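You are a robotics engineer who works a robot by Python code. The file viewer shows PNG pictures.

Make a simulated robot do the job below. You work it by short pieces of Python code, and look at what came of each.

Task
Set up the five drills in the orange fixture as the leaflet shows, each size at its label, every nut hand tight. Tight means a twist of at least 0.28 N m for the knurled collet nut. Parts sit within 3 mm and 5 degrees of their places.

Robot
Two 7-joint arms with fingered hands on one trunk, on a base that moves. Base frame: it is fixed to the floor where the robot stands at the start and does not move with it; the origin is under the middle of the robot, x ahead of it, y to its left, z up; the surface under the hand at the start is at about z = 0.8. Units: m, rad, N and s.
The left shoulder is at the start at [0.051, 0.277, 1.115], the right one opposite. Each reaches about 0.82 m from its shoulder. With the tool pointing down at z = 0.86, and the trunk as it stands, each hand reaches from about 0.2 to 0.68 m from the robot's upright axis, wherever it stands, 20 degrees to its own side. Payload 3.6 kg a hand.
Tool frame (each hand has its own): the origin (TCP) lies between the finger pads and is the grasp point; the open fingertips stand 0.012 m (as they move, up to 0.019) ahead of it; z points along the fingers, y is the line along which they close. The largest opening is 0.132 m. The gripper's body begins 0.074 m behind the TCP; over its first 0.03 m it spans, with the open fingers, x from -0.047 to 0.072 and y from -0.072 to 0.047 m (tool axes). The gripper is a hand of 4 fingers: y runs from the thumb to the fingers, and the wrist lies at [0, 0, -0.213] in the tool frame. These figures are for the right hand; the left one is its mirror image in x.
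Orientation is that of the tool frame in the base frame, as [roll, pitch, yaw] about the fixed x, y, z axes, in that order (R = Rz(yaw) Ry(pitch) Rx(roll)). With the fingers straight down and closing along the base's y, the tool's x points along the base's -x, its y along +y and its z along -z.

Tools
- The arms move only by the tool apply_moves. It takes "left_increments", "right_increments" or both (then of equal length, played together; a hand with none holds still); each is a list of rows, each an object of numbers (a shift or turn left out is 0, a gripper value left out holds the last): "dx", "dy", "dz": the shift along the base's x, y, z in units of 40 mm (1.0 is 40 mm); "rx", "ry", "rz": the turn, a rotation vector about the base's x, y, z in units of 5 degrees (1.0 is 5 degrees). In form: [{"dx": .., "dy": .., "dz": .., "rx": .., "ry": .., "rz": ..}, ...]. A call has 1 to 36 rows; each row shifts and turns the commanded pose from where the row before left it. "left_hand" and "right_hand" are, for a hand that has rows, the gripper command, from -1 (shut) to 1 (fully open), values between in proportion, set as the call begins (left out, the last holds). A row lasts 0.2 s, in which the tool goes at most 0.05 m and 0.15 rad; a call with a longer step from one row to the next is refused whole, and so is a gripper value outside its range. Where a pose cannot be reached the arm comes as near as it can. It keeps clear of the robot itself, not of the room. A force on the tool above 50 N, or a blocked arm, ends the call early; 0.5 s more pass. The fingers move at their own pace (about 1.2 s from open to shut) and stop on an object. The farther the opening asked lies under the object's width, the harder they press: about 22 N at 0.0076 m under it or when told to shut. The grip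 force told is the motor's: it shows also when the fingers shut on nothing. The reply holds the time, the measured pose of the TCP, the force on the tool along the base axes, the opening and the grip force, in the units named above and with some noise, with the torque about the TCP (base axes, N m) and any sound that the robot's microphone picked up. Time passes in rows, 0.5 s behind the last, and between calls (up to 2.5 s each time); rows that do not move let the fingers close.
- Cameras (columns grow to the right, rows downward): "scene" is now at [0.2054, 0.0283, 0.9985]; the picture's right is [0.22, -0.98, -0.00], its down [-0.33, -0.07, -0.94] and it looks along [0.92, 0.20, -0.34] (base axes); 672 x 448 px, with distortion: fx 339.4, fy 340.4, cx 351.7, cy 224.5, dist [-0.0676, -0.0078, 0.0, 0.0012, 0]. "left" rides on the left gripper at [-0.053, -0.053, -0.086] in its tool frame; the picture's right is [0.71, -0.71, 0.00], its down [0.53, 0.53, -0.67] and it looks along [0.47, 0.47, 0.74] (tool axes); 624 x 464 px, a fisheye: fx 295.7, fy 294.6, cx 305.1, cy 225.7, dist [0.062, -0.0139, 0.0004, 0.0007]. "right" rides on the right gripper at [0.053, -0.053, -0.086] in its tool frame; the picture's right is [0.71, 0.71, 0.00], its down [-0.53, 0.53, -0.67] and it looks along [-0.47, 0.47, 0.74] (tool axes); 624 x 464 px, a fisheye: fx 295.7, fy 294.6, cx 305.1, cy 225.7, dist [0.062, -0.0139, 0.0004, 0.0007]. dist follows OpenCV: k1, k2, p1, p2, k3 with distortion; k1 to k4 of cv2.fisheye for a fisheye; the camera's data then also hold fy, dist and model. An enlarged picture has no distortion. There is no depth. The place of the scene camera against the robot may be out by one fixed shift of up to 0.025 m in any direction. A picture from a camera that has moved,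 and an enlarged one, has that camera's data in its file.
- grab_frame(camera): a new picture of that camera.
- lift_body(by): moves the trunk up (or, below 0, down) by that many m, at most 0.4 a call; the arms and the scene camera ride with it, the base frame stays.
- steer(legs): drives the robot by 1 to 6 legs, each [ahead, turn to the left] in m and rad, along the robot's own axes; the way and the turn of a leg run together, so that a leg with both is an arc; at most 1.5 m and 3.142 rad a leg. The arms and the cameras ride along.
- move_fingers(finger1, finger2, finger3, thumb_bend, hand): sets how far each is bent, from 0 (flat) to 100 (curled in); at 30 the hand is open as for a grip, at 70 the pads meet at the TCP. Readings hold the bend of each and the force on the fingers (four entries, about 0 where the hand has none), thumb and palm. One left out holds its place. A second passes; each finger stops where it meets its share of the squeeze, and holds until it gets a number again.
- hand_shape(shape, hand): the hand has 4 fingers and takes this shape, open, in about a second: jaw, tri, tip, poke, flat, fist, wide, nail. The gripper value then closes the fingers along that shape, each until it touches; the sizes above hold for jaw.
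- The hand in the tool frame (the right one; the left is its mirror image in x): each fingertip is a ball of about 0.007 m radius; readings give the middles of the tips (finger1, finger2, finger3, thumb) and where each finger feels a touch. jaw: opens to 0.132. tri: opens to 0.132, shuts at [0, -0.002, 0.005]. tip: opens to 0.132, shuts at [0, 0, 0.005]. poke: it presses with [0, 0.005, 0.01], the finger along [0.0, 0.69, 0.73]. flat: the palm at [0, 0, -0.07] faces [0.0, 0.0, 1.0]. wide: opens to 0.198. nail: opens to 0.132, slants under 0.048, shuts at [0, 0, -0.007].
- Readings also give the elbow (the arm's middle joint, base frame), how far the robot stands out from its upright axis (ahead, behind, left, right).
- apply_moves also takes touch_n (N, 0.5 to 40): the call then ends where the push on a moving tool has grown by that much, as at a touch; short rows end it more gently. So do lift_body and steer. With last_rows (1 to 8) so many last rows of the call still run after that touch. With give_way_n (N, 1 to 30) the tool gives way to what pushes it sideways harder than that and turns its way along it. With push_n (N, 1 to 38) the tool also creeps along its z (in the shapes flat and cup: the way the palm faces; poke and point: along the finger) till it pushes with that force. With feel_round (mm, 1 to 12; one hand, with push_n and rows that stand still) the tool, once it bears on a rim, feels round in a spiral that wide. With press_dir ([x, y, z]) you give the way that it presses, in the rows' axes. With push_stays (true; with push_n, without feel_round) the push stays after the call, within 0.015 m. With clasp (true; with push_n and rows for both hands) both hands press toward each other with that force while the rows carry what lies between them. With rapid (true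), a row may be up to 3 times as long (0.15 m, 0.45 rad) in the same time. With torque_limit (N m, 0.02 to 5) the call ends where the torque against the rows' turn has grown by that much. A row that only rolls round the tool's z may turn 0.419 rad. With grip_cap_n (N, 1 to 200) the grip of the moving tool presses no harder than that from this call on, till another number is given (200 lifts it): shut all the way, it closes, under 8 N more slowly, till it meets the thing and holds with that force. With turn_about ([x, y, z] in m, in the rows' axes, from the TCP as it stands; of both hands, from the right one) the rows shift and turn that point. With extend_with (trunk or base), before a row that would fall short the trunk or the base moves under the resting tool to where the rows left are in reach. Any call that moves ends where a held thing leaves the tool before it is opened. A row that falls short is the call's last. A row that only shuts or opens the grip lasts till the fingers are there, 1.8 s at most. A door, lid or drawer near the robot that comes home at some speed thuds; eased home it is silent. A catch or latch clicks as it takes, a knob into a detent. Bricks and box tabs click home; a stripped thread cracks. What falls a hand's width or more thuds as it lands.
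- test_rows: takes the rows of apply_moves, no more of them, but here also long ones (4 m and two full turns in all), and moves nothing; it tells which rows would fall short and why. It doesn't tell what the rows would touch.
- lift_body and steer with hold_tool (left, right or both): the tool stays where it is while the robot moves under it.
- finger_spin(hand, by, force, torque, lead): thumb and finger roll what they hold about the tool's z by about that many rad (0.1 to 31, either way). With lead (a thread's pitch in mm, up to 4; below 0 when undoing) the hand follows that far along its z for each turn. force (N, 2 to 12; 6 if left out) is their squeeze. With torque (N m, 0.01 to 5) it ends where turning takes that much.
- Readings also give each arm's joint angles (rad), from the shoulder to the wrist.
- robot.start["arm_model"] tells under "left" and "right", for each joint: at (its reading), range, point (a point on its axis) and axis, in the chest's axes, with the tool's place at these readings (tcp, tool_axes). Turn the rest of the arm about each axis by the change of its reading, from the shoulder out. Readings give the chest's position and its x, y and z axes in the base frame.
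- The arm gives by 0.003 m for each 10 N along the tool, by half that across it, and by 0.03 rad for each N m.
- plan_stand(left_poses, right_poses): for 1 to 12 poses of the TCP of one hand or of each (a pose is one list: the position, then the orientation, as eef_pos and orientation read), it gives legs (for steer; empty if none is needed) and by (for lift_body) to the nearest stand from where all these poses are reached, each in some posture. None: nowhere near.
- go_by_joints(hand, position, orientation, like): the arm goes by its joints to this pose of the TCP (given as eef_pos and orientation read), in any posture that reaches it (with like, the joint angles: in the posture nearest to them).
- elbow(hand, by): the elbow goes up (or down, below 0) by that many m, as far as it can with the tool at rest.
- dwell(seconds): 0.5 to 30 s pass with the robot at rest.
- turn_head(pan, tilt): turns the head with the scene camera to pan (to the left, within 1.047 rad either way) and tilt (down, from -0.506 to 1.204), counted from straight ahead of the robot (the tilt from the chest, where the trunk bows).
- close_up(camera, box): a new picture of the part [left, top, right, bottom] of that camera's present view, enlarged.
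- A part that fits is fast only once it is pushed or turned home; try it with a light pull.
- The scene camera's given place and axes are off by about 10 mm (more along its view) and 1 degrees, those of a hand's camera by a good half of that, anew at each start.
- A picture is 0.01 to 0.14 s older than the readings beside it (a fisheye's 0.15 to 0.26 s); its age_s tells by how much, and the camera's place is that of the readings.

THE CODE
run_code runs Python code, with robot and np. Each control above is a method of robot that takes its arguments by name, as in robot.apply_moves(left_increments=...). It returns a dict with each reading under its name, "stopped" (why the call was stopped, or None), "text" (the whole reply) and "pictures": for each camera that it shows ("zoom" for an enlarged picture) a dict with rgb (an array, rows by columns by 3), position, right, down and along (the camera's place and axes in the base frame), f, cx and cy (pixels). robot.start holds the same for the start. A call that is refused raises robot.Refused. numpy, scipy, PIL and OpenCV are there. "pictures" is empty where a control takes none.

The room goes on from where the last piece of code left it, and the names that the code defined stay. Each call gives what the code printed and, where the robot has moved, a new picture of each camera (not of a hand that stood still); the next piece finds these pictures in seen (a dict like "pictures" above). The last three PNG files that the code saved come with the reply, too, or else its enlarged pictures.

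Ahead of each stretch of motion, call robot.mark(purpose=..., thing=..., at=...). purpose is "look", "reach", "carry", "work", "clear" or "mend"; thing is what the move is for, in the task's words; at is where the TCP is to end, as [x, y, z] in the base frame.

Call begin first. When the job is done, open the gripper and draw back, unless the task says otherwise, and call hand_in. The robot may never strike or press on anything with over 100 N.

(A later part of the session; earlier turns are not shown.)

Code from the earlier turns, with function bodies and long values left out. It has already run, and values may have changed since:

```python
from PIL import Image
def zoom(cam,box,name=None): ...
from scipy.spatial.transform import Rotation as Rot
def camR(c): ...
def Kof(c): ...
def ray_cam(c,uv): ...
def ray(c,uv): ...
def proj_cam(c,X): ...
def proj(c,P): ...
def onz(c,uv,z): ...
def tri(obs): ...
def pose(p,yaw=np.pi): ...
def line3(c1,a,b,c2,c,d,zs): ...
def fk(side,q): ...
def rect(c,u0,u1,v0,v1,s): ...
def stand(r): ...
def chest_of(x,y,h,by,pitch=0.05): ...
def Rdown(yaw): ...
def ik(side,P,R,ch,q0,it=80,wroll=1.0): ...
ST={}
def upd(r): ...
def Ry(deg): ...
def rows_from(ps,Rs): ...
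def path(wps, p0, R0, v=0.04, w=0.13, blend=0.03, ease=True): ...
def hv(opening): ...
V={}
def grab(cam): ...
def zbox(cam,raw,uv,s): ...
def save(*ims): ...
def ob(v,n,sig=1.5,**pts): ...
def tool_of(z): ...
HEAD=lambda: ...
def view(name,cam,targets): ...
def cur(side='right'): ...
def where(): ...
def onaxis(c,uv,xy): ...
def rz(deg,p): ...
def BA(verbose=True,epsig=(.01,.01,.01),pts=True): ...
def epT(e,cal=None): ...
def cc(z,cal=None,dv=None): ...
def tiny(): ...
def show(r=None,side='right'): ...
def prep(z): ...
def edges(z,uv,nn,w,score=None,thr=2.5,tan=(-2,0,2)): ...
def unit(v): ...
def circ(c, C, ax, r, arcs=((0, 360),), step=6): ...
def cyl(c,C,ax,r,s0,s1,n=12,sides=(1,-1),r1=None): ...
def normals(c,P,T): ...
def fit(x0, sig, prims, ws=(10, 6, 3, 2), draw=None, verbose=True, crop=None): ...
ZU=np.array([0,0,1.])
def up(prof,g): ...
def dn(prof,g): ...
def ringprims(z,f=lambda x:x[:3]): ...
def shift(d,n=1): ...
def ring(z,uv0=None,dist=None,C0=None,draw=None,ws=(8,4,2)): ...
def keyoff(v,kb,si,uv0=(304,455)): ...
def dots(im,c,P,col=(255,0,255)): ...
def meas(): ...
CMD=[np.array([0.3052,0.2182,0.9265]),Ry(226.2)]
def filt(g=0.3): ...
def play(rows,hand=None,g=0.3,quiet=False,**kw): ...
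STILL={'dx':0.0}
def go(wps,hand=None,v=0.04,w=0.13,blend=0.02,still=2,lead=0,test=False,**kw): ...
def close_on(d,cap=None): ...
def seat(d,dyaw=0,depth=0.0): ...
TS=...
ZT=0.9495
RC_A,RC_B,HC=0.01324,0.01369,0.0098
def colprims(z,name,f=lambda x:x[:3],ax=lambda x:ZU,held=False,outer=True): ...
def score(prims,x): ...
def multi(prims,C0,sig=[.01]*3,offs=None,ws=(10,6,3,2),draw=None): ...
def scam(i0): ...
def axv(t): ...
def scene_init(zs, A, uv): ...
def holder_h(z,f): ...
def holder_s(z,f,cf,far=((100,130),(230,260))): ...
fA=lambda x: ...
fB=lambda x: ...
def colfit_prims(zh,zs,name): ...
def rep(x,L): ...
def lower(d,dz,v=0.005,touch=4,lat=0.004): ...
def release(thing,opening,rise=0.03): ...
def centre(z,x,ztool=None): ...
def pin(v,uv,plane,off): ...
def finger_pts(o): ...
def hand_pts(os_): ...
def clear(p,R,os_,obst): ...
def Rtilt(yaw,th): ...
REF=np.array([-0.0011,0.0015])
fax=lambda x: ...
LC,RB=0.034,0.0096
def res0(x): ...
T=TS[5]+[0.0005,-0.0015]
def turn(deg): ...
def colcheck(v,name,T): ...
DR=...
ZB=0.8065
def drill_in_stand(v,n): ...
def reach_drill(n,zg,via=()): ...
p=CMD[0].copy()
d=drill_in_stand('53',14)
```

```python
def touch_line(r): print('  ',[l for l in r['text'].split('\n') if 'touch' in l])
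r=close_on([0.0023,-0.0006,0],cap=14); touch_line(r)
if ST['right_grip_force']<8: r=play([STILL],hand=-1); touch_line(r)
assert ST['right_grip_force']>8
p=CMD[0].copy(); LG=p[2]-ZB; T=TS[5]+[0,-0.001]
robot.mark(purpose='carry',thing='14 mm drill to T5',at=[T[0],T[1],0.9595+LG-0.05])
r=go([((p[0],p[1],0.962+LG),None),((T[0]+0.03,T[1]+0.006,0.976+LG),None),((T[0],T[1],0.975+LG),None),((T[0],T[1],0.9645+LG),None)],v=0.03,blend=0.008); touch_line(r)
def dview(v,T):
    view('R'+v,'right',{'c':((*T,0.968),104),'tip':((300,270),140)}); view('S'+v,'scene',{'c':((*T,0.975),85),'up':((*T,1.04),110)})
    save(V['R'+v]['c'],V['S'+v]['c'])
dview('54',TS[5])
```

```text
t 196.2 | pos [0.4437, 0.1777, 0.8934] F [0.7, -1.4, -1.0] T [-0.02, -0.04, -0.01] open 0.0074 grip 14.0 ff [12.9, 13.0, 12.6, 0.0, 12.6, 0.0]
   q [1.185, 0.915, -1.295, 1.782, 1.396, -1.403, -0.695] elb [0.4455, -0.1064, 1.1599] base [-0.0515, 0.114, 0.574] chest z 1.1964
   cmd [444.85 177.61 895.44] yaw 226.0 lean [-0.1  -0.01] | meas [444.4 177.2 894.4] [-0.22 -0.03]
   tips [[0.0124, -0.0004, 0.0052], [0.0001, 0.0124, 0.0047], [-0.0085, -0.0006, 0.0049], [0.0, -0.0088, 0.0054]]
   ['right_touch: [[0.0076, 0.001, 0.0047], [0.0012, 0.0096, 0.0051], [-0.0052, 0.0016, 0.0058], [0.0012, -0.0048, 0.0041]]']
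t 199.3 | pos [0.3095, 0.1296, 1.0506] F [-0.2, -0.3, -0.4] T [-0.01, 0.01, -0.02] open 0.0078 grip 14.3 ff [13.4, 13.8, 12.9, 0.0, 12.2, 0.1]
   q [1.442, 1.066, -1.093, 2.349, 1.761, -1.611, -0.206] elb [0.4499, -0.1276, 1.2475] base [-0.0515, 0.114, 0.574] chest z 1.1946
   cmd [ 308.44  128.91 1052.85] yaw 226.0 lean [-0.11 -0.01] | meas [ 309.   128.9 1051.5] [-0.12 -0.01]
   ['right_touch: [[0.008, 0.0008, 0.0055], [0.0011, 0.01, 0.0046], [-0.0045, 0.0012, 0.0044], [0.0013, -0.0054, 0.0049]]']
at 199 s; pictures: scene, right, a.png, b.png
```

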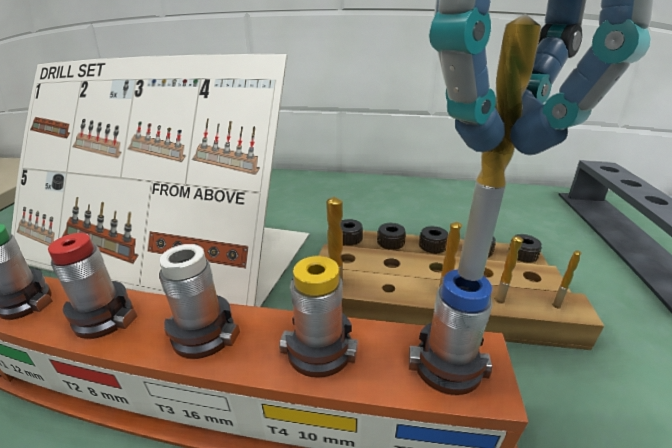

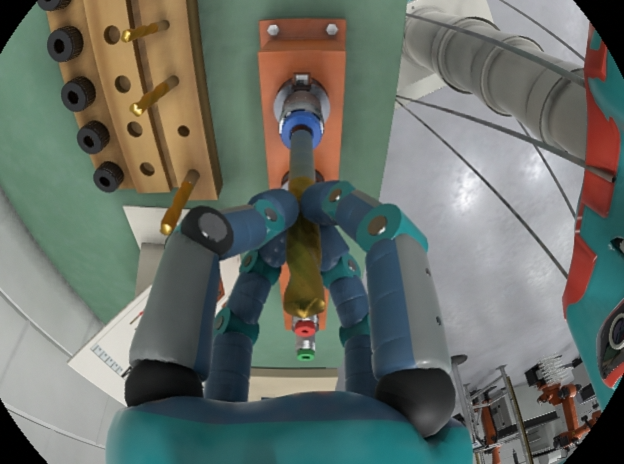

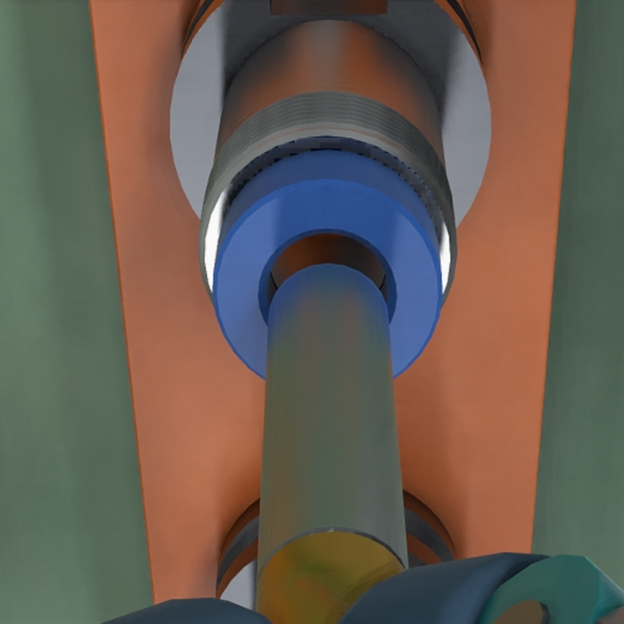

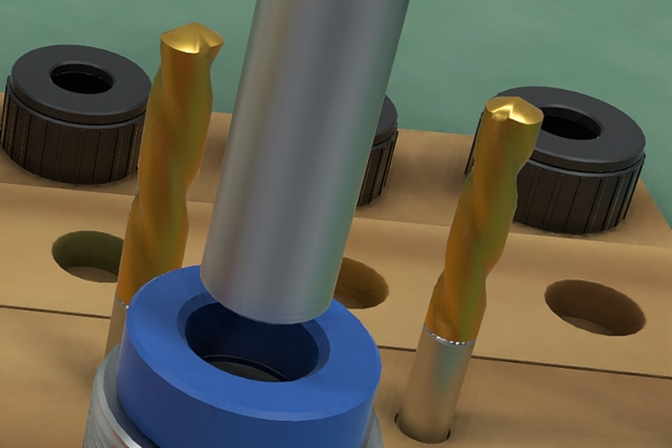

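```python
ZCT=0.9598
def drillfit(v,n,name,T,uvA,uvB,top=0.030,toph=0.042,draw='ab'):
    zh,zs=V['R'+v]['c'],V['S'+v]['c']; r=n/2000; rc=r+0.0013; cf=scam(8); fax=lambda x:axv(x[6:8]); ch=cc(zh); p,R=tool_of(zh)
    PA=[(zh,lambda x,c:circ(c,fA(x),ZU,rc,arcs=((-75,76),),step=5)),(zh,lambda x,c:circ(c,fA(x),ZU,RC_A,arcs=((-60,61),),step=5)),(zh,lambda x,c:circ(c,fA(x)-[0,0,0.0005],ZU,RC_B,arcs=((85,135),(225,275)),step=5))]
    A=multi(PA,[*T,ZCT],sig=[.005,.005,.0005],ws=(8,5,3,2),offs=((0,0),(0,10),(0,-10),(10,0),(-10,0)))
    PB=[(zh,lambda x,c:cyl(c,fB(x),fax(x),r,0.002,toph,n=22)),(zh,lambda x,c:circ(c,fB(x)+fax(x)*0.0006,fax(x),r,arcs=((-70,71),),step=6))]
    PS=[(zs,lambda x,c:circ(c,fA(x),ZU,rc,arcs=((-100,101),),step=6),None,cf),(zs,lambda x,c:cyl(c,fA(x),ZU,RC_B,-0.001,-0.008,n=10),None,cf),(zs,lambda x,c:circ(c,fA(x)-[0,0,0.0005],ZU,RC_B,arcs=((95,130),(230,265)),step=5),None,cf),
        (zs,lambda x,c:cyl(c,fB(x),fax(x),r,0.002,top,n=22),None,cf),(zs,lambda x,c:circ(c,fB(x)+fax(x)*0.0003,fax(x),r-0.0003,arcs=((-60,61),),step=6),None,cf)]
    sh=scene_init(zs,A,uvA); cs=cc(zs); cs['position']=cs['position']+sh
    B=tri([(cs,uvB[0]),(ch,uvB[1])])[0]; g=p+R@np.r_[(np.array(ST['right_fingertips'])[:,:2].sum(0)/2+REF),0.005]
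    x0=np.r_[A,B,(g-B)[:2]/(g-B)[2],sh,0,0,0]
    x=fit(x0,np.r_[.003,.003,.0005,[.003]*3,[.02]*2,[.004]*3,[.001]*3],PA+PB+PS,ws=(9,6,3,2),draw=draw)
    print('A',x[:3]*1000,'B',x[3:6]*1000,'tilt',np.degrees(x[6:8]),'(init',np.degrees(x0[6:8]),') need',(x[:3]-x[3:6])*1000,'cam',x[8:]*1000); return x
x=drillfit('54',14,'blue',TS[5],(253,341),[(267,284),(328,322)])
```

```text
fit: n 63 of 76 med 0.17 inl 1.0
   fit: n 264 of 277 med 0.21 inl 0.98
A [307.4516 129.9656 957.5938] B [307.2878 129.7884 964.1015] tilt [-1.2102 -0.2677] (init [-1.073  -0.0247] ) need [ 0.1638  0.1772 -6.5077] cam [ -4.3786  -4.9475  -2.0076  -0.0803 -11.6639  -0.0029]
at 199 s; pictures: a.png, b.png
```

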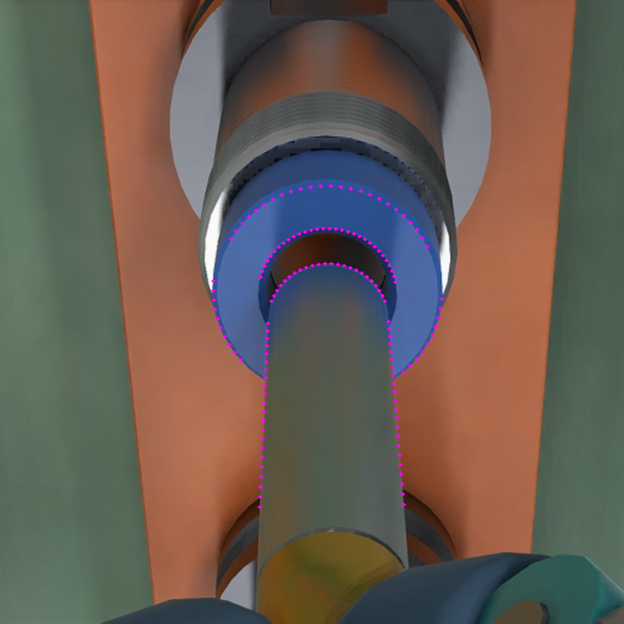

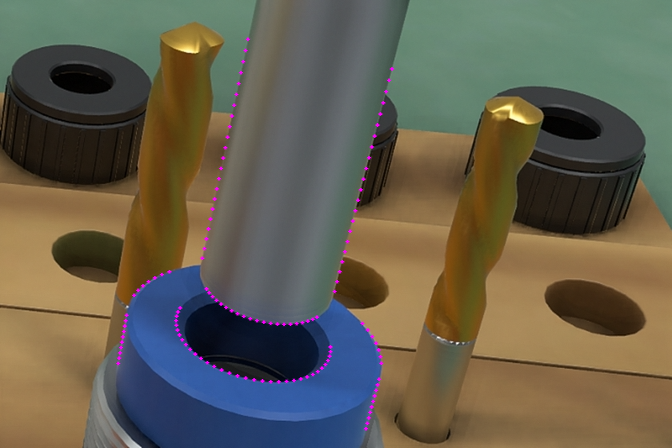

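```python
def insert(x,v,depth=0.060,touch=4,k=1.0):
    zh=V['R'+v]['c']; p,R=tool_of(zh); a=axv(x[6:8]); rv=np.cross(a,ZU)*k; Q=Rot.from_rotvec(rv).as_matrix(); rel=p-x[3:6]; gap=x[5]-x[2]
    t=CMD[0]+(Q@rel-rel)+np.r_[x[:2]-x[3:5],0]; z0=t[2]
    rows=rows_from([CMD[0],t-[0,0,max(0,gap-0.004)]],[CMD[1],Q@CMD[1]])+[STILL]+shift([0,0,-0.007],3)+shift([0,0,-(depth-0.003)],12)+[STILL]
    r=play(rows,touch_n=touch); print('   inserted about',round((z0-gap-CMD[0][2])*1000,1),'mm'); touch_line(r); return z0-gap-CMD[0][2]
dep=insert(x,'54')
view('R55','right',{'c':((300,200),150)}); view('S55','scene',{'c':((*TS[5],0.975),110)})
save(V['S55']['c'])
```

```text
t 203.3 | pos [0.3113, 0.1292, 0.9919] F [0.1, 1.1, 0.3] T [0.04, -0.01, -0.04] open 0.0077 grip 13.7 ff [14.2, 14.2, 12.8, 0.1, 12.9, 0.1]
   q [1.316, 1.035, -1.182, 2.349, 1.587, -1.55, -0.22] elb [0.4485, -0.1277, 1.2119] base [-0.0515, 0.114, 0.572] chest z 1.1945
   >> ["stopped in row 18 (right hand): the force on the tool changed by as much as was asked; the commanded pose now lies on the row's line, as far along as the tool got"]
   cmd [310.71 129.46 992.95] yaw 225.98 lean [-1.26 -0.29] | meas [311.3 129.4 992.9] [-1.13 -0.31]
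   inserted about 53.4 mm
   ['right_touch: [[0.0078, 0.001, 0.0052], [0.0013, 0.0092, 0.0049], [-0.0054, 0.0015, 0.005], [0.0008, -0.0052, 0.0049]]']
at 203 s; pictures: scene, right, a.png
```

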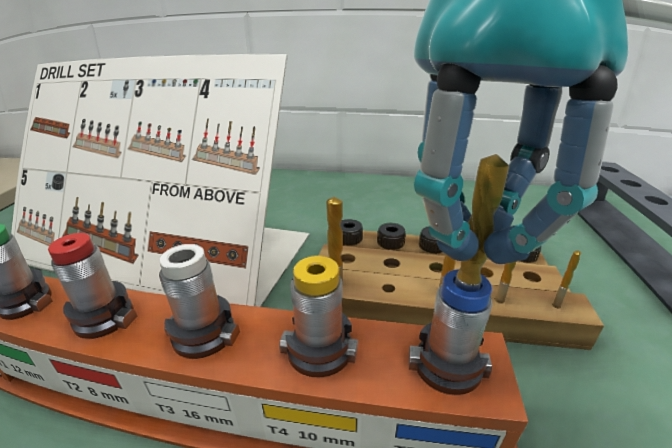

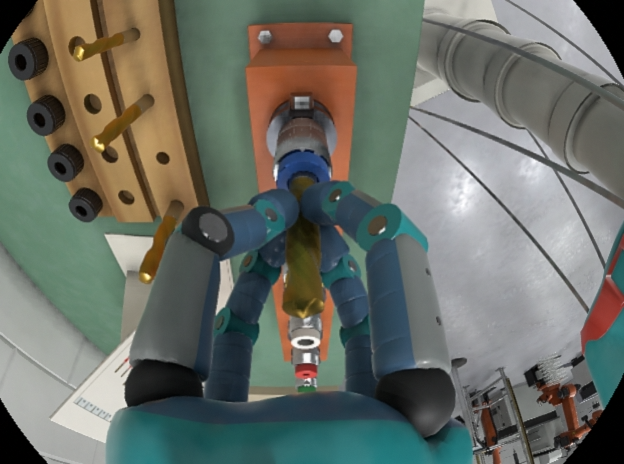

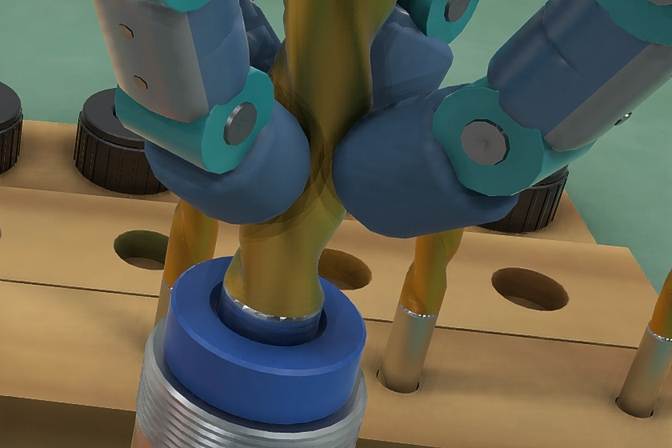

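```python
release('14 mm drill',0.040,rise=0.062); p=CMD[0].copy()
r=reach_drill(10,0.891,via=[((p[0]+0.045,p[1]-0.02,1.056),Ry(226))])
d=drill_in_stand('56',10)
```

```text
t 208.6 | pos [0.4442, 0.0599, 0.8899] F [0.2, 0.5, 0.0] T [0.01, 0.01, 0.01] open 0.0397 grip 0.1 ff [0.0, 0.0, 0.0, 0.0, 0.0, 0.0]
   q [1.0, 1.26, -1.222, 2.059, 1.372, -1.339, -0.777] elb [0.4218, -0.222, 1.1766] base [-0.0515, 0.114, 0.572] chest z 1.194
   cmd [443.89  58.78 890.87] yaw 225.98 lean [ 0.   -0.03] | meas [443.9  59.  890.6] [ 0.   -0.11]
   fit: n 38 of 49 med 0.18 inl 0.92
hole [442.6578  58.9673 836.4814] lean [0.1466 0.0015]
corr [-0.4305 -0.9151  0.0021]
at 209 s; pictures: scene, right, a.png, b.png
```

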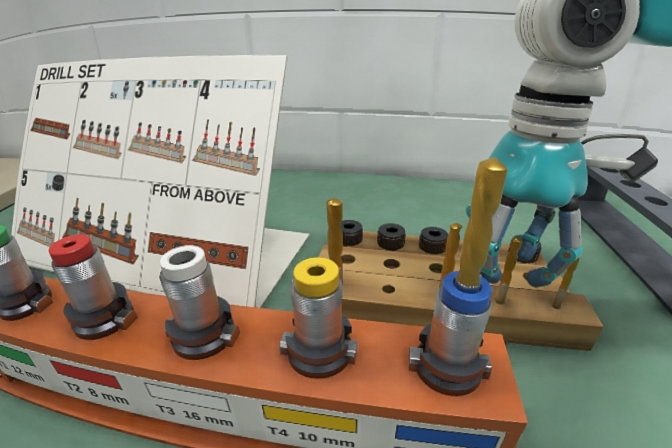

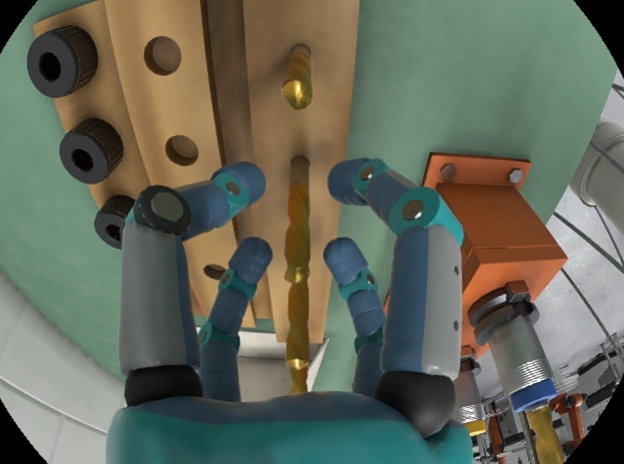

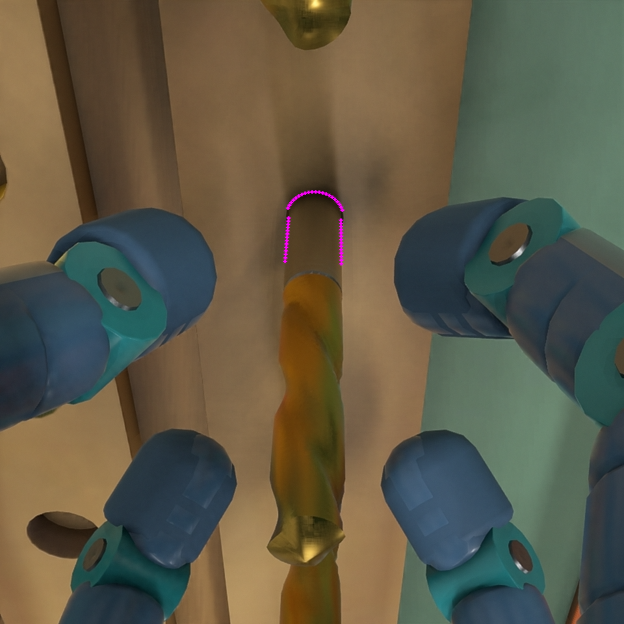

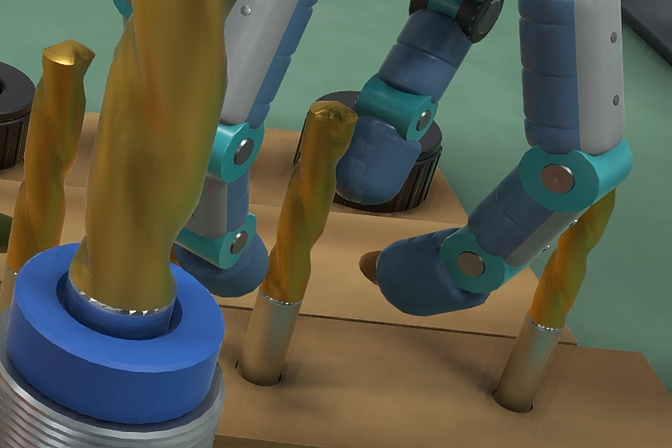

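```python
def take_drill(n,d,st,via,hover=0.004):
    r=close_on(d,cap=14)
    if ST['right_grip_force']<8: r=play([STILL],hand=-1)
    touch_line(r); assert ST['right_grip_force']>8
    p=CMD[0].copy(); LG=p[2]-ZB; T=TS[st]+[0,-0.001]
    robot.mark(purpose='carry',thing=f'{n} mm drill to T{st}',at=[T[0],T[1],0.9595+LG-0.053])
    wp=[((p[0],p[1],0.958+LG),None)]+[((a,b,0.972+LG),None) for a,b in via]+[((T[0],T[1],0.973+LG),None),((T[0],T[1],0.9595+hover+LG),None)]
    r=go(wp,v=0.032,blend=0.008); touch_line(r); return r
take_drill(10,[-0.0004,-0.0007,0],4,[(0.37,0.205)])
dview('57',TS[4])
```

```text
t 211.0 | pos [0.4439, 0.0581, 0.8888] F [0.1, 0.5, 0.9] T [0.0, -0.02, 0.0] open 0.0058 grip 13.9 ff [13.6, 13.5, 12.9, 0.0, 12.9, 0.0]
   q [0.998, 1.262, -1.222, 2.059, 1.37, -1.337, -0.777] elb [0.4196, -0.2197, 1.1759] base [-0.0515, 0.114, 0.572] chest z 1.194
   cmd [443.56  57.98 890.57] yaw 225.97 lean [-0.01 -0.06] | meas [443.7  57.7 889.9] [-0.03 -0.11]
   tips [[0.0094, 0.0002, 0.0052], [0.0005, 0.0095, 0.0051], [-0.0084, 0.0004, 0.0053], [0.0005, -0.009, 0.0052]]
   ['right_touch: [[0.0061, 0.0005, 0.0055], [-0.0003, 0.0054, 0.0053], [-0.0037, 0.0002, 0.0049], [0.0013, -0.0044, 0.0047]]']
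t 214.2 | pos [0.3072, 0.2194, 1.0458] F [-0.5, -0.4, 0.1] T [0.01, 0.0, -0.03] open 0.0058 grip 14.1 ff [12.8, 13.3, 13.0, 0.0, 13.0, 0.0]
   q [1.524, 0.784, -1.152, 2.063, 1.702, -1.641, -0.202] elb [0.4419, -0.0326, 1.2344] base [-0.0515, 0.114, 0.572] chest z 1.1873
   cmd [ 305.92  219.09 1047.04] yaw 225.97 lean [ 0.02 -0.07] | meas [ 306.2  219.5 1045.8] [ 0.07 -0.09]
   ['right_touch: [[0.0055, -0.0002, 0.0049], [0.0, 0.0046, 0.0046], [-0.0032, -0.0001, 0.0047], [0.0, -0.0047, 0.0053]]']
at 214 s; pictures: scene, right, a.png, b.png
```

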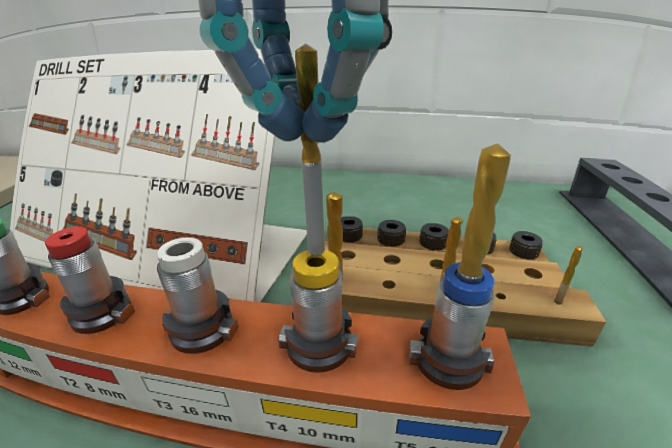

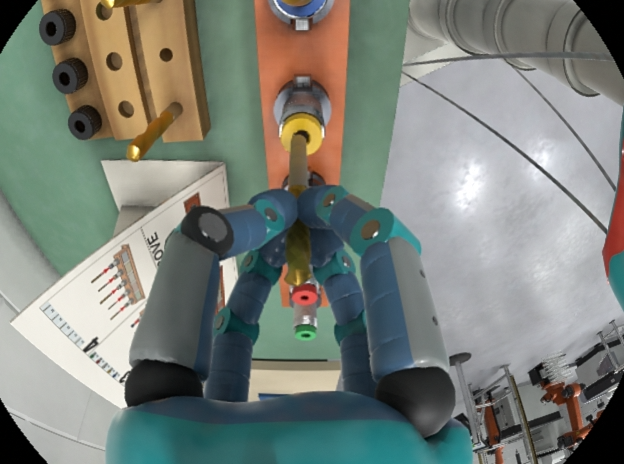

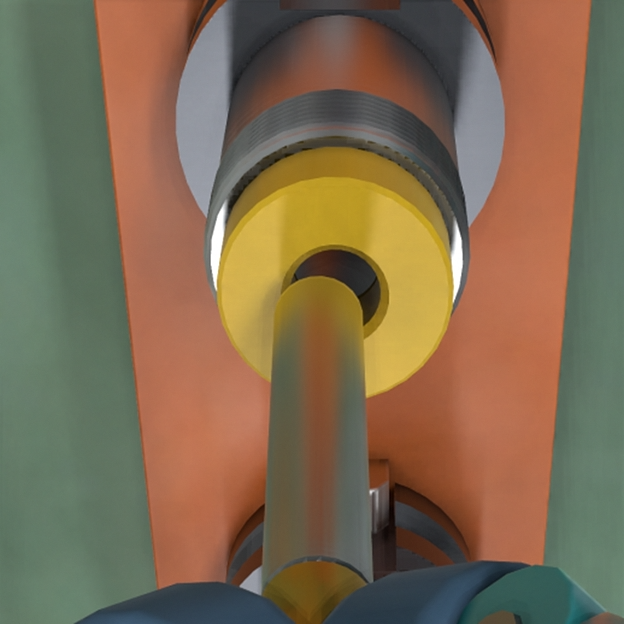

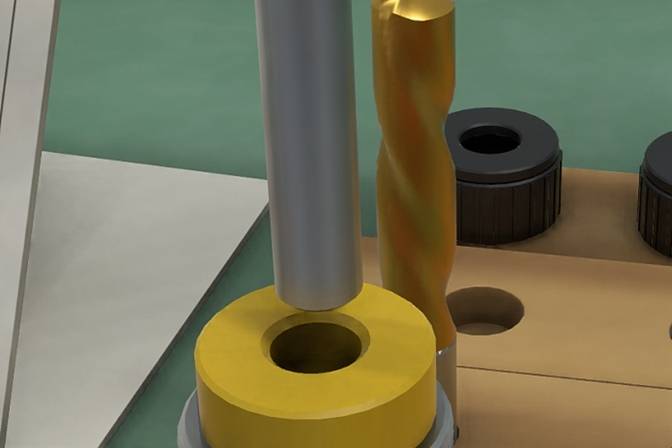

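```python
x=drillfit('57',10,'yellow',TS[4],(316,341),[(318,289),(318,320)])
```

```text
fit: n 67 of 76 med 0.19 inl 1.0
   fit: n 268 of 277 med 0.33 inl 0.94
A [303.9206 220.9339 957.0275] B [305.7021 220.4671 962.9682] tilt [-0.9991 -0.3219] (init [-1.4347  0.1837] ) need [-1.7815  0.4668 -5.9407] cam [-4.5127 -4.46   -1.3658 10.6088 -0.237  -0.0813]
at 214 s; pictures: a.png, b.png
```

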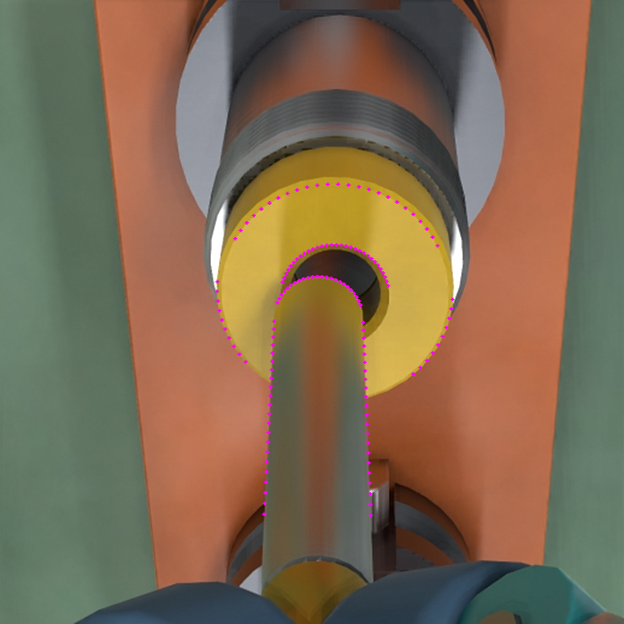

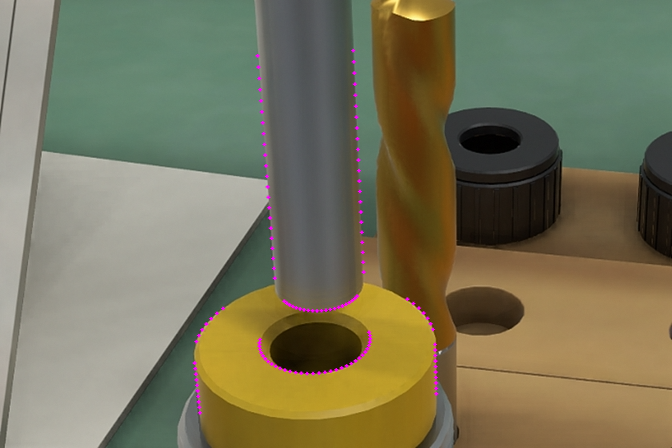

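```python
dep=insert(x,'57')
if dep>0.048:
    release('10 mm drill',0.042,rise=0.05); p=CMD[0].copy()
    r=reach_drill(16,0.900,via=[((p[0]+0.045,p[1]+0.006,1.042),Ry(226))])
    d=drill_in_stand('58',16)
else:
    dview('57b',TS[4])
```

```text
t 218.2 | pos [0.3049, 0.22, 0.9873] F [0.4, 0.3, 2.0] T [-0.01, 0.01, 0.02] open 0.0058 grip 14.0 ff [12.7, 13.1, 12.7, 0.0, 13.4, 0.0]
   q [1.419, 0.752, -1.227, 2.066, 1.573, -1.573, -0.211] elb [0.4436, -0.0332, 1.1993] base [-0.0515, 0.114, 0.572] chest z 1.1872
   >> ["stopped in row 18 (right hand): the force on the tool changed by as much as was asked; the commanded pose now lies on the row's line, as far along as the tool got"]
   cmd [305.32 219.94 988.08] yaw 226.0 lean [-0.98 -0.32] | meas [304.7 219.8 988.1] [-0.97 -0.16]
   inserted about 53.0 mm
   ['right_touch: [[0.0047, -0.0002, 0.0051], [-0.0005, 0.005, 0.0046], [-0.0055, -0.0002, 0.005], [-0.0003, -0.0046, 0.0045]]']
t 223.1 | pos [0.4429, 0.2385, 0.8994] F [-0.6, -0.6, -0.2] T [-0.01, 0.03, 0.0] open 0.0414 grip 0.0 ff [0.1, 0.1, 0.1, 0.0, 0.0, 0.0]
   q [1.267, 0.742, -1.299, 1.597, 1.421, -1.435, -0.702] elb [0.4447, -0.0502, 1.1558] base [-0.0515, 0.114, 0.572] chest z 1.1924
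   cmd [442.9 238.4 900. ] yaw 226.01 lean [-0.03  0.01] | meas [442.9 237.7 900. ] [-0.1   0.05]
   fit: n 49 of 49 med 0.14 inl 0.94
hole [443.0229 238.9545 835.6413] lean [-0.0838 -0.0051]
corr [ 0.3907  0.1902 -0.0013]
at 223 s; pictures: scene, right, a.png, b.png
```

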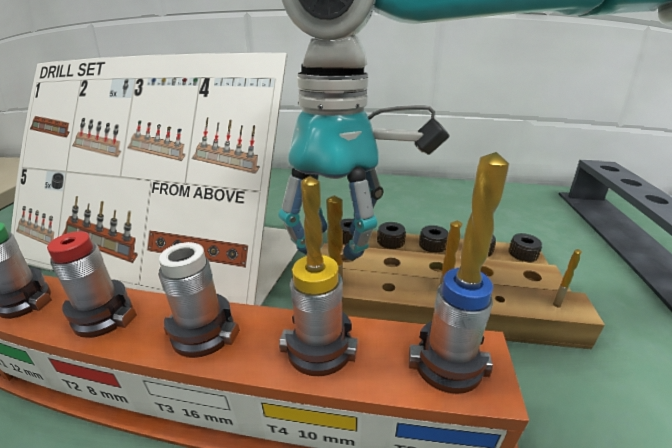

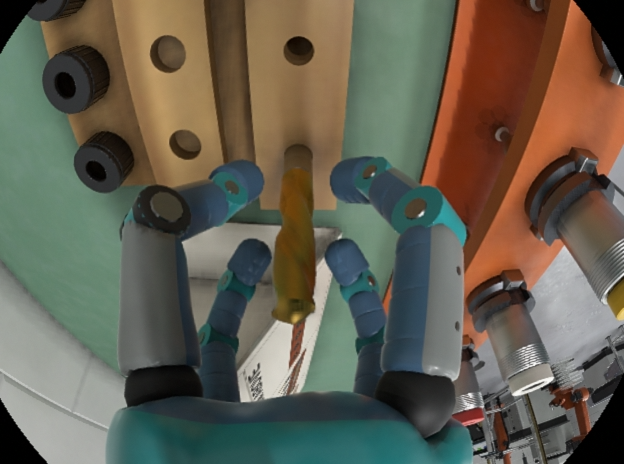

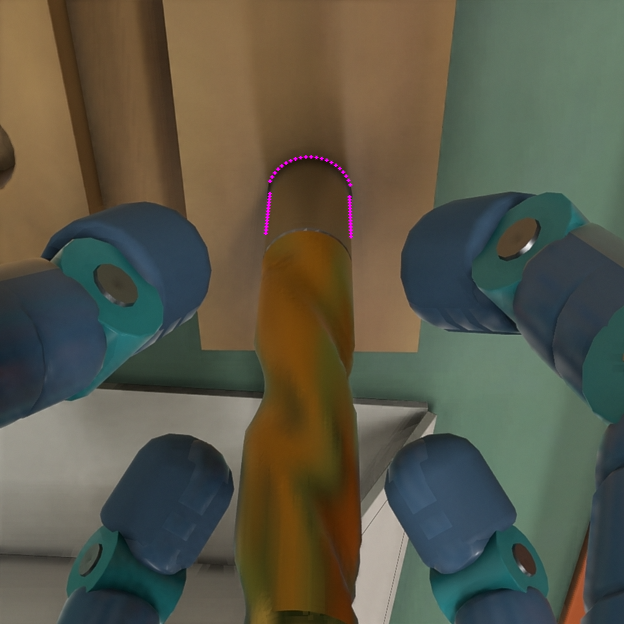

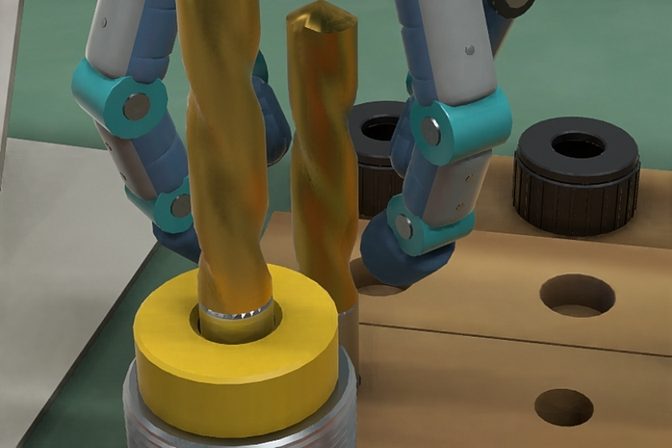

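```python
take_drill(16,[0.0004,0.0002,0],3,[(0.37,0.285)])
dview('59',TS[3])
view('S59p','scene',{'palm':((*TS[3],1.125),110)})
save(V['R59']['c'],V['S59']['c'],*( [V['S59p']['palm']] if 'palm' in V['S59p'] else []))
```

```text
t 224.8 | pos [0.4428, 0.2381, 0.8995] F [0.1, -0.9, -0.5] T [-0.01, 0.0, -0.02] open 0.0111 grip 13.8 ff [4.6, 5.0, 4.5, 0.0, 4.2, 0.0]
   q [1.267, 0.744, -1.299, 1.597, 1.421, -1.435, -0.702] elb [0.4447, -0.0502, 1.1558] base [-0.0515, 0.114, 0.572] chest z 1.1924
   cmd [442.86 238.08 900.02] yaw 226.02 lean [-0.07  0.01] | meas [442.8 237.3 900.1] [-0.15 -0.02]
   tips [[0.0107, 0.0, 0.0064], [-0.0001, 0.0138, 0.0044], [-0.0134, 0.0004, 0.005], [0.0001, -0.011, 0.0046]]
   ['right_touch: [[0.0065, 0.0008, 0.0061], [-0.0012, 0.0092, 0.0048], [-0.0085, 0.0006, 0.0052], [-0.001, -0.0073, 0.0051]]']
t 227.9 | pos [0.3018, 0.3086, 1.0557] F [0.1, -1.0, -2.5] T [-0.01, -0.01, -0.01] open 0.0101 grip 14.0 ff [11.8, 13.2, 13.4, 0.1, 12.0, 0.1]
   q [1.614, 0.534, -1.173, 1.71, 1.679, -1.665, -0.291] elb [0.4163, 0.0451, 1.2357] base [-0.0515, 0.114, 0.572] chest z 1.1864
   cmd [ 303.08  308.88 1056.81] yaw 226.02 lean [-0.07  0.02] | meas [ 302.3  309.1 1056.3] [-0.06  0.06]
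   ['right_touch: [[0.0058, 0.0008, 0.0047], [-0.0012, 0.0103, 0.0054], [-0.0104, 0.0014, 0.0053], [-0.0007, -0.0059, 0.0051]]']
at 228 s; pictures: scene, right, a.png, b.png
```

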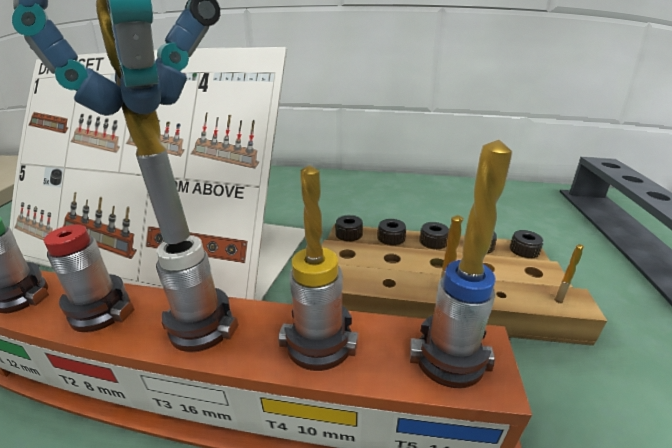

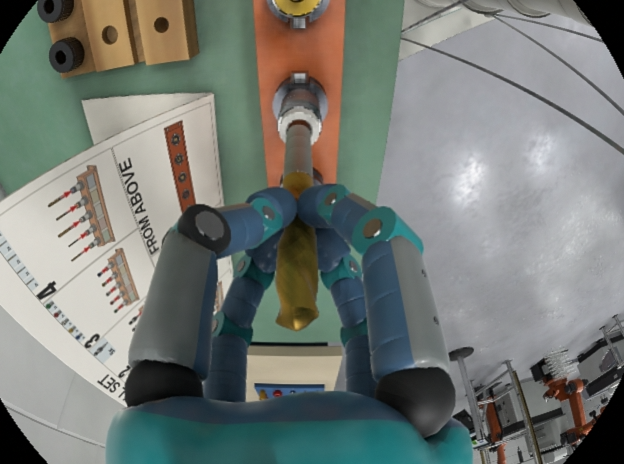

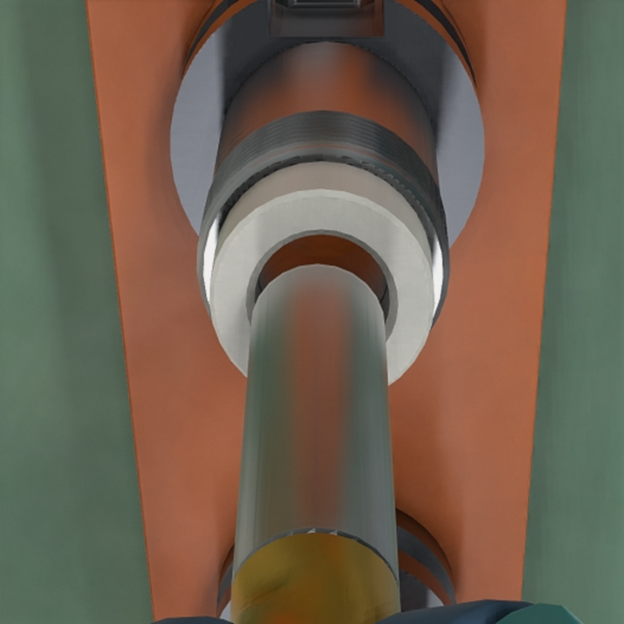

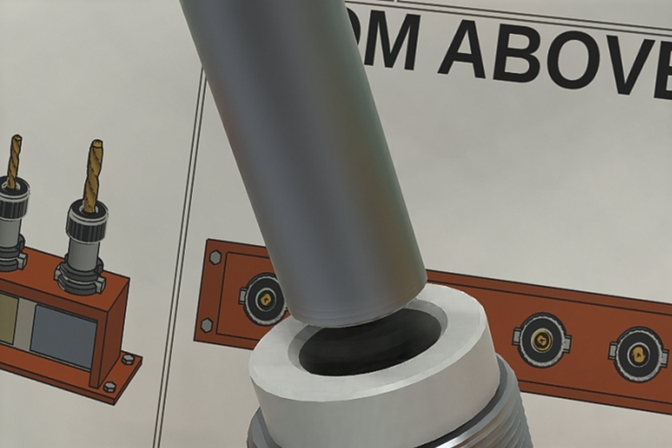

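```python
x=drillfit('59',16,'white',TS[3],(368,338),[(356,294),(318,330)])
```

```text
fit: n 68 of 76 med 0.21 inl 0.99
   fit: n 270 of 277 med 0.26 inl 0.93
A [303.1826 310.5012 958.1685] B [303.5789 310.6904 963.5786] tilt [-0.9038  1.6024] (init [-1.0812  1.5742] ) need [-0.3963 -0.1892 -5.4102] cam [ -4.1269  -3.2575  -0.9807  -0.3418 -10.1218   0.0096]
at 228 s; pictures: a.png, b.png
```

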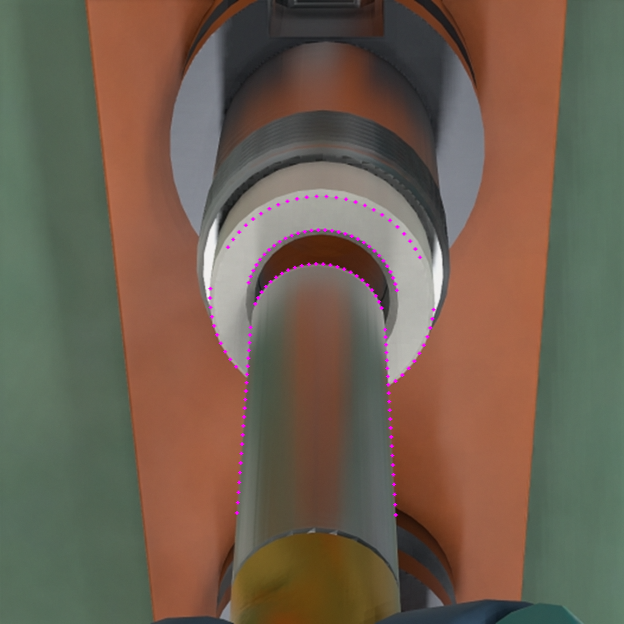

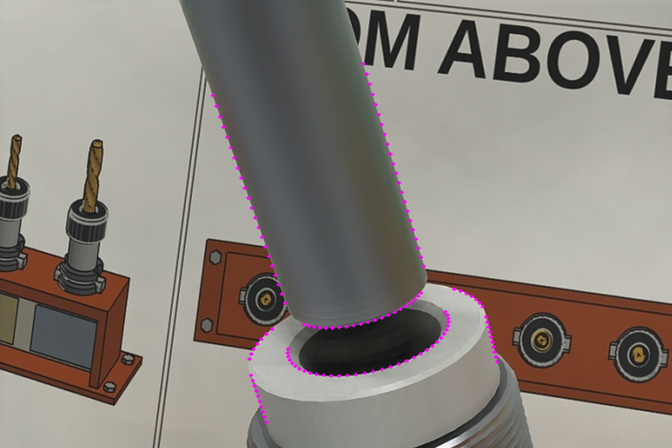

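```python
dep=insert(x,'59')
if dep>0.048:
    view('S60','scene',{'up':((*TS[3],1.05),110)})
    release('16 mm drill',0.040,rise=0.066); p=CMD[0].copy()
    r=reach_drill(8,0.886,via=[((p[0]+0.07,p[1]-0.055,1.062),Ry(226))])
    d=drill_in_stand('61',8)
    Image.fromarray(V['S60']['up']['rgb']).save('c.png')
else:
    dview('59b',TS[3])
```

```text
t 231.9 | pos [0.3045, 0.3057, 0.9973] F [-0.3, 0.3, 0.2] T [-0.03, 0.0, 0.01] open 0.0106 grip 14.4 ff [11.0, 14.1, 14.4, 0.0, 12.2, 0.0]
   q [1.503, 0.536, -1.229, 1.758, 1.564, -1.571, -0.29] elb [0.4231, 0.034, 1.2023] base [-0.0515, 0.114, 0.572] chest z 1.1863
   >> ["stopped in row 18 (right hand): the force on the tool changed by as much as was asked; the commanded pose now lies on the row's line, as far along as the tool got"]
   cmd [304.36 305.99 998.24] yaw 226.03 lean [-0.95  1.64] | meas [304.9 305.7 998.2] [-0.9   1.67]
   inserted about 53.1 mm
   ['right_touch: [[0.0064, 0.0012, 0.0053], [-0.0017, 0.0106, 0.0046], [-0.0085, 0.0012, 0.003], [-0.001, -0.0057, 0.0045]]']
t 238.5 | pos [0.4462, -0.0007, 0.8843] F [-0.8, -0.6, -1.4] T [0.01, -0.01, -0.01] open 0.0396 grip 0.2 ff [0.1, 0.0, 0.1, 0.0, 0.0, 0.0]
   q [0.909, 1.447, -1.216, 2.136, 1.384, -1.239, -0.878] elb [0.3987, -0.2712, 1.1993] base [-0.0516, 0.114, 0.572] chest z 1.1918
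   cmd [444.84  -1.18 885.76] yaw 226.0 lean [-0.06  0.02] | meas [446.1  -1.1 885.2] [-0.19  0.06]
   fit: n 49 of 49 med 0.12 inl 0.9
hole [444.504   -0.783  836.6659] lean [-0.0526 -0.0004]
corr [-1.2213 -1.0613  0.0036]
at 239 s; pictures: scene, right, a.png, b.png, c.png
```

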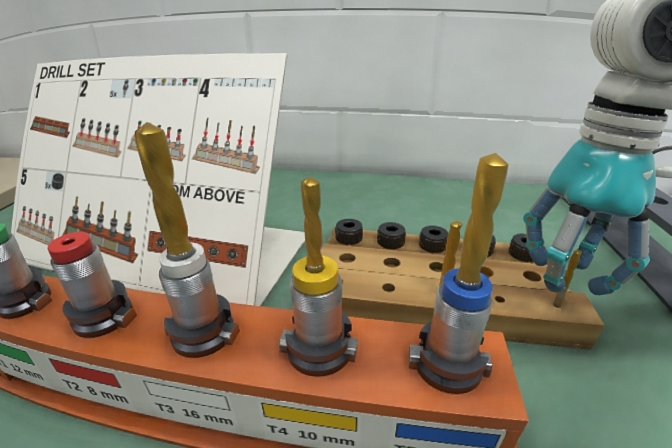

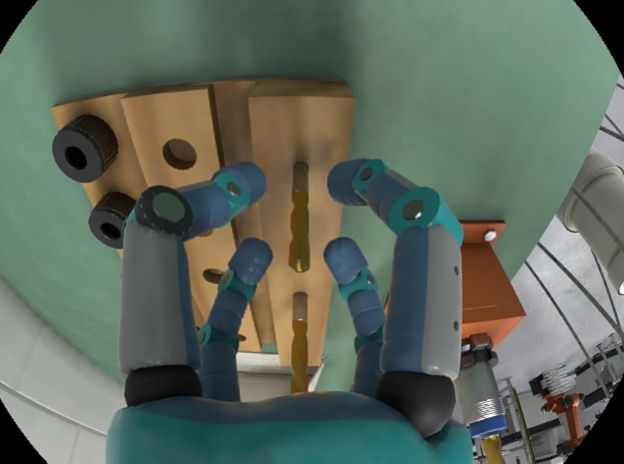

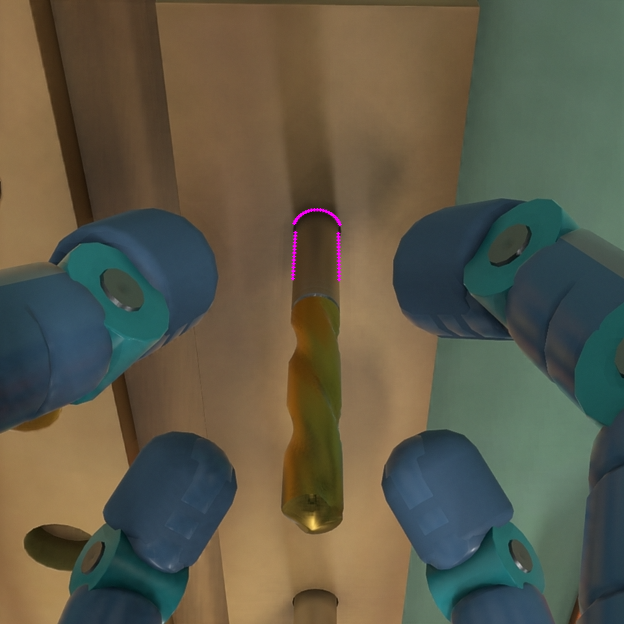

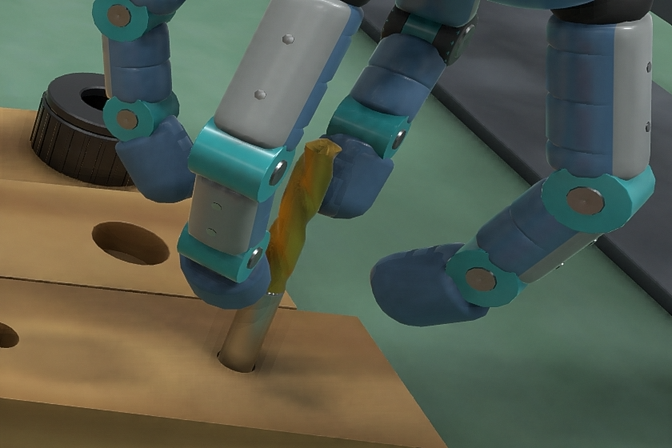

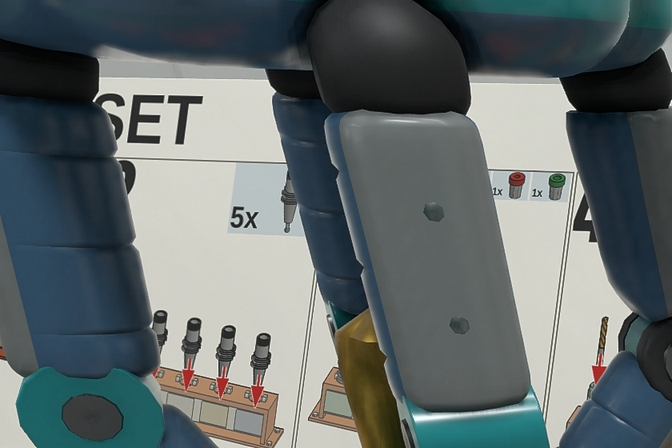

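```python
take_drill(8,[-0.0012,-0.0008,0],2,[(0.395,0.30),(0.355,0.39)])
dview('62',TS[2])
```

```text
t 240.6 | pos [0.4441, -0.0018, 0.8849] F [0.0, -0.9, -0.1] T [-0.04, 0.0, 0.01] open 0.0039 grip 9.7 ff [6.8, 6.6, 6.3, 0.0, 5.5, 0.0]
   q [0.909, 1.449, -1.216, 2.142, 1.384, -1.239, -0.873] elb [0.3987, -0.2712, 1.1993] base [-0.0515, 0.114, 0.572] chest z 1.1918
   cmd [443.77  -2.01 885.74] yaw 225.99 lean [-0.08  0.03] | meas [444.1  -2.1 885.7] [-0.13  0.04]
   tips [[0.0078, 0.0, 0.0051], [-0.0001, 0.0089, 0.006], [-0.0084, 0.0, 0.0052], [-0.001, -0.0076, 0.0049]]
   ['right_touch: [[0.0033, 0.0002, 0.0051], [-0.0008, 0.0051, 0.0046], [-0.005, 0.0013, 0.0045], [-0.0013, -0.0029, 0.0056]]']
t 245.5 | pos [0.3008, 0.3999, 1.0416] F [0.1, 0.8, -0.5] T [-0.03, -0.03, 0.02] open 0.0032 grip 9.4 ff [8.6, 10.0, 10.0, 0.0, 8.4, 0.1]
   q [1.649, 0.25, -1.199, 1.264, 1.588, -1.649, -0.461] elb [0.3668, 0.1209, 1.2319] base [-0.0515, 0.114, 0.572] chest z 1.1956
   cmd [ 300.99  399.01 1042.48] yaw 225.99 lean [-0.    0.03] | meas [ 301.   399.5 1041.9] [0.18 0.03]
   ['right_touch: [[0.0027, 0.0005, 0.0046], [-0.0019, 0.0056, 0.0045], [-0.0047, 0.0009, 0.0049], [-0.001, -0.0035, 0.0055]]']
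at 245 s; pictures: scene, right, a.png, b.png
```

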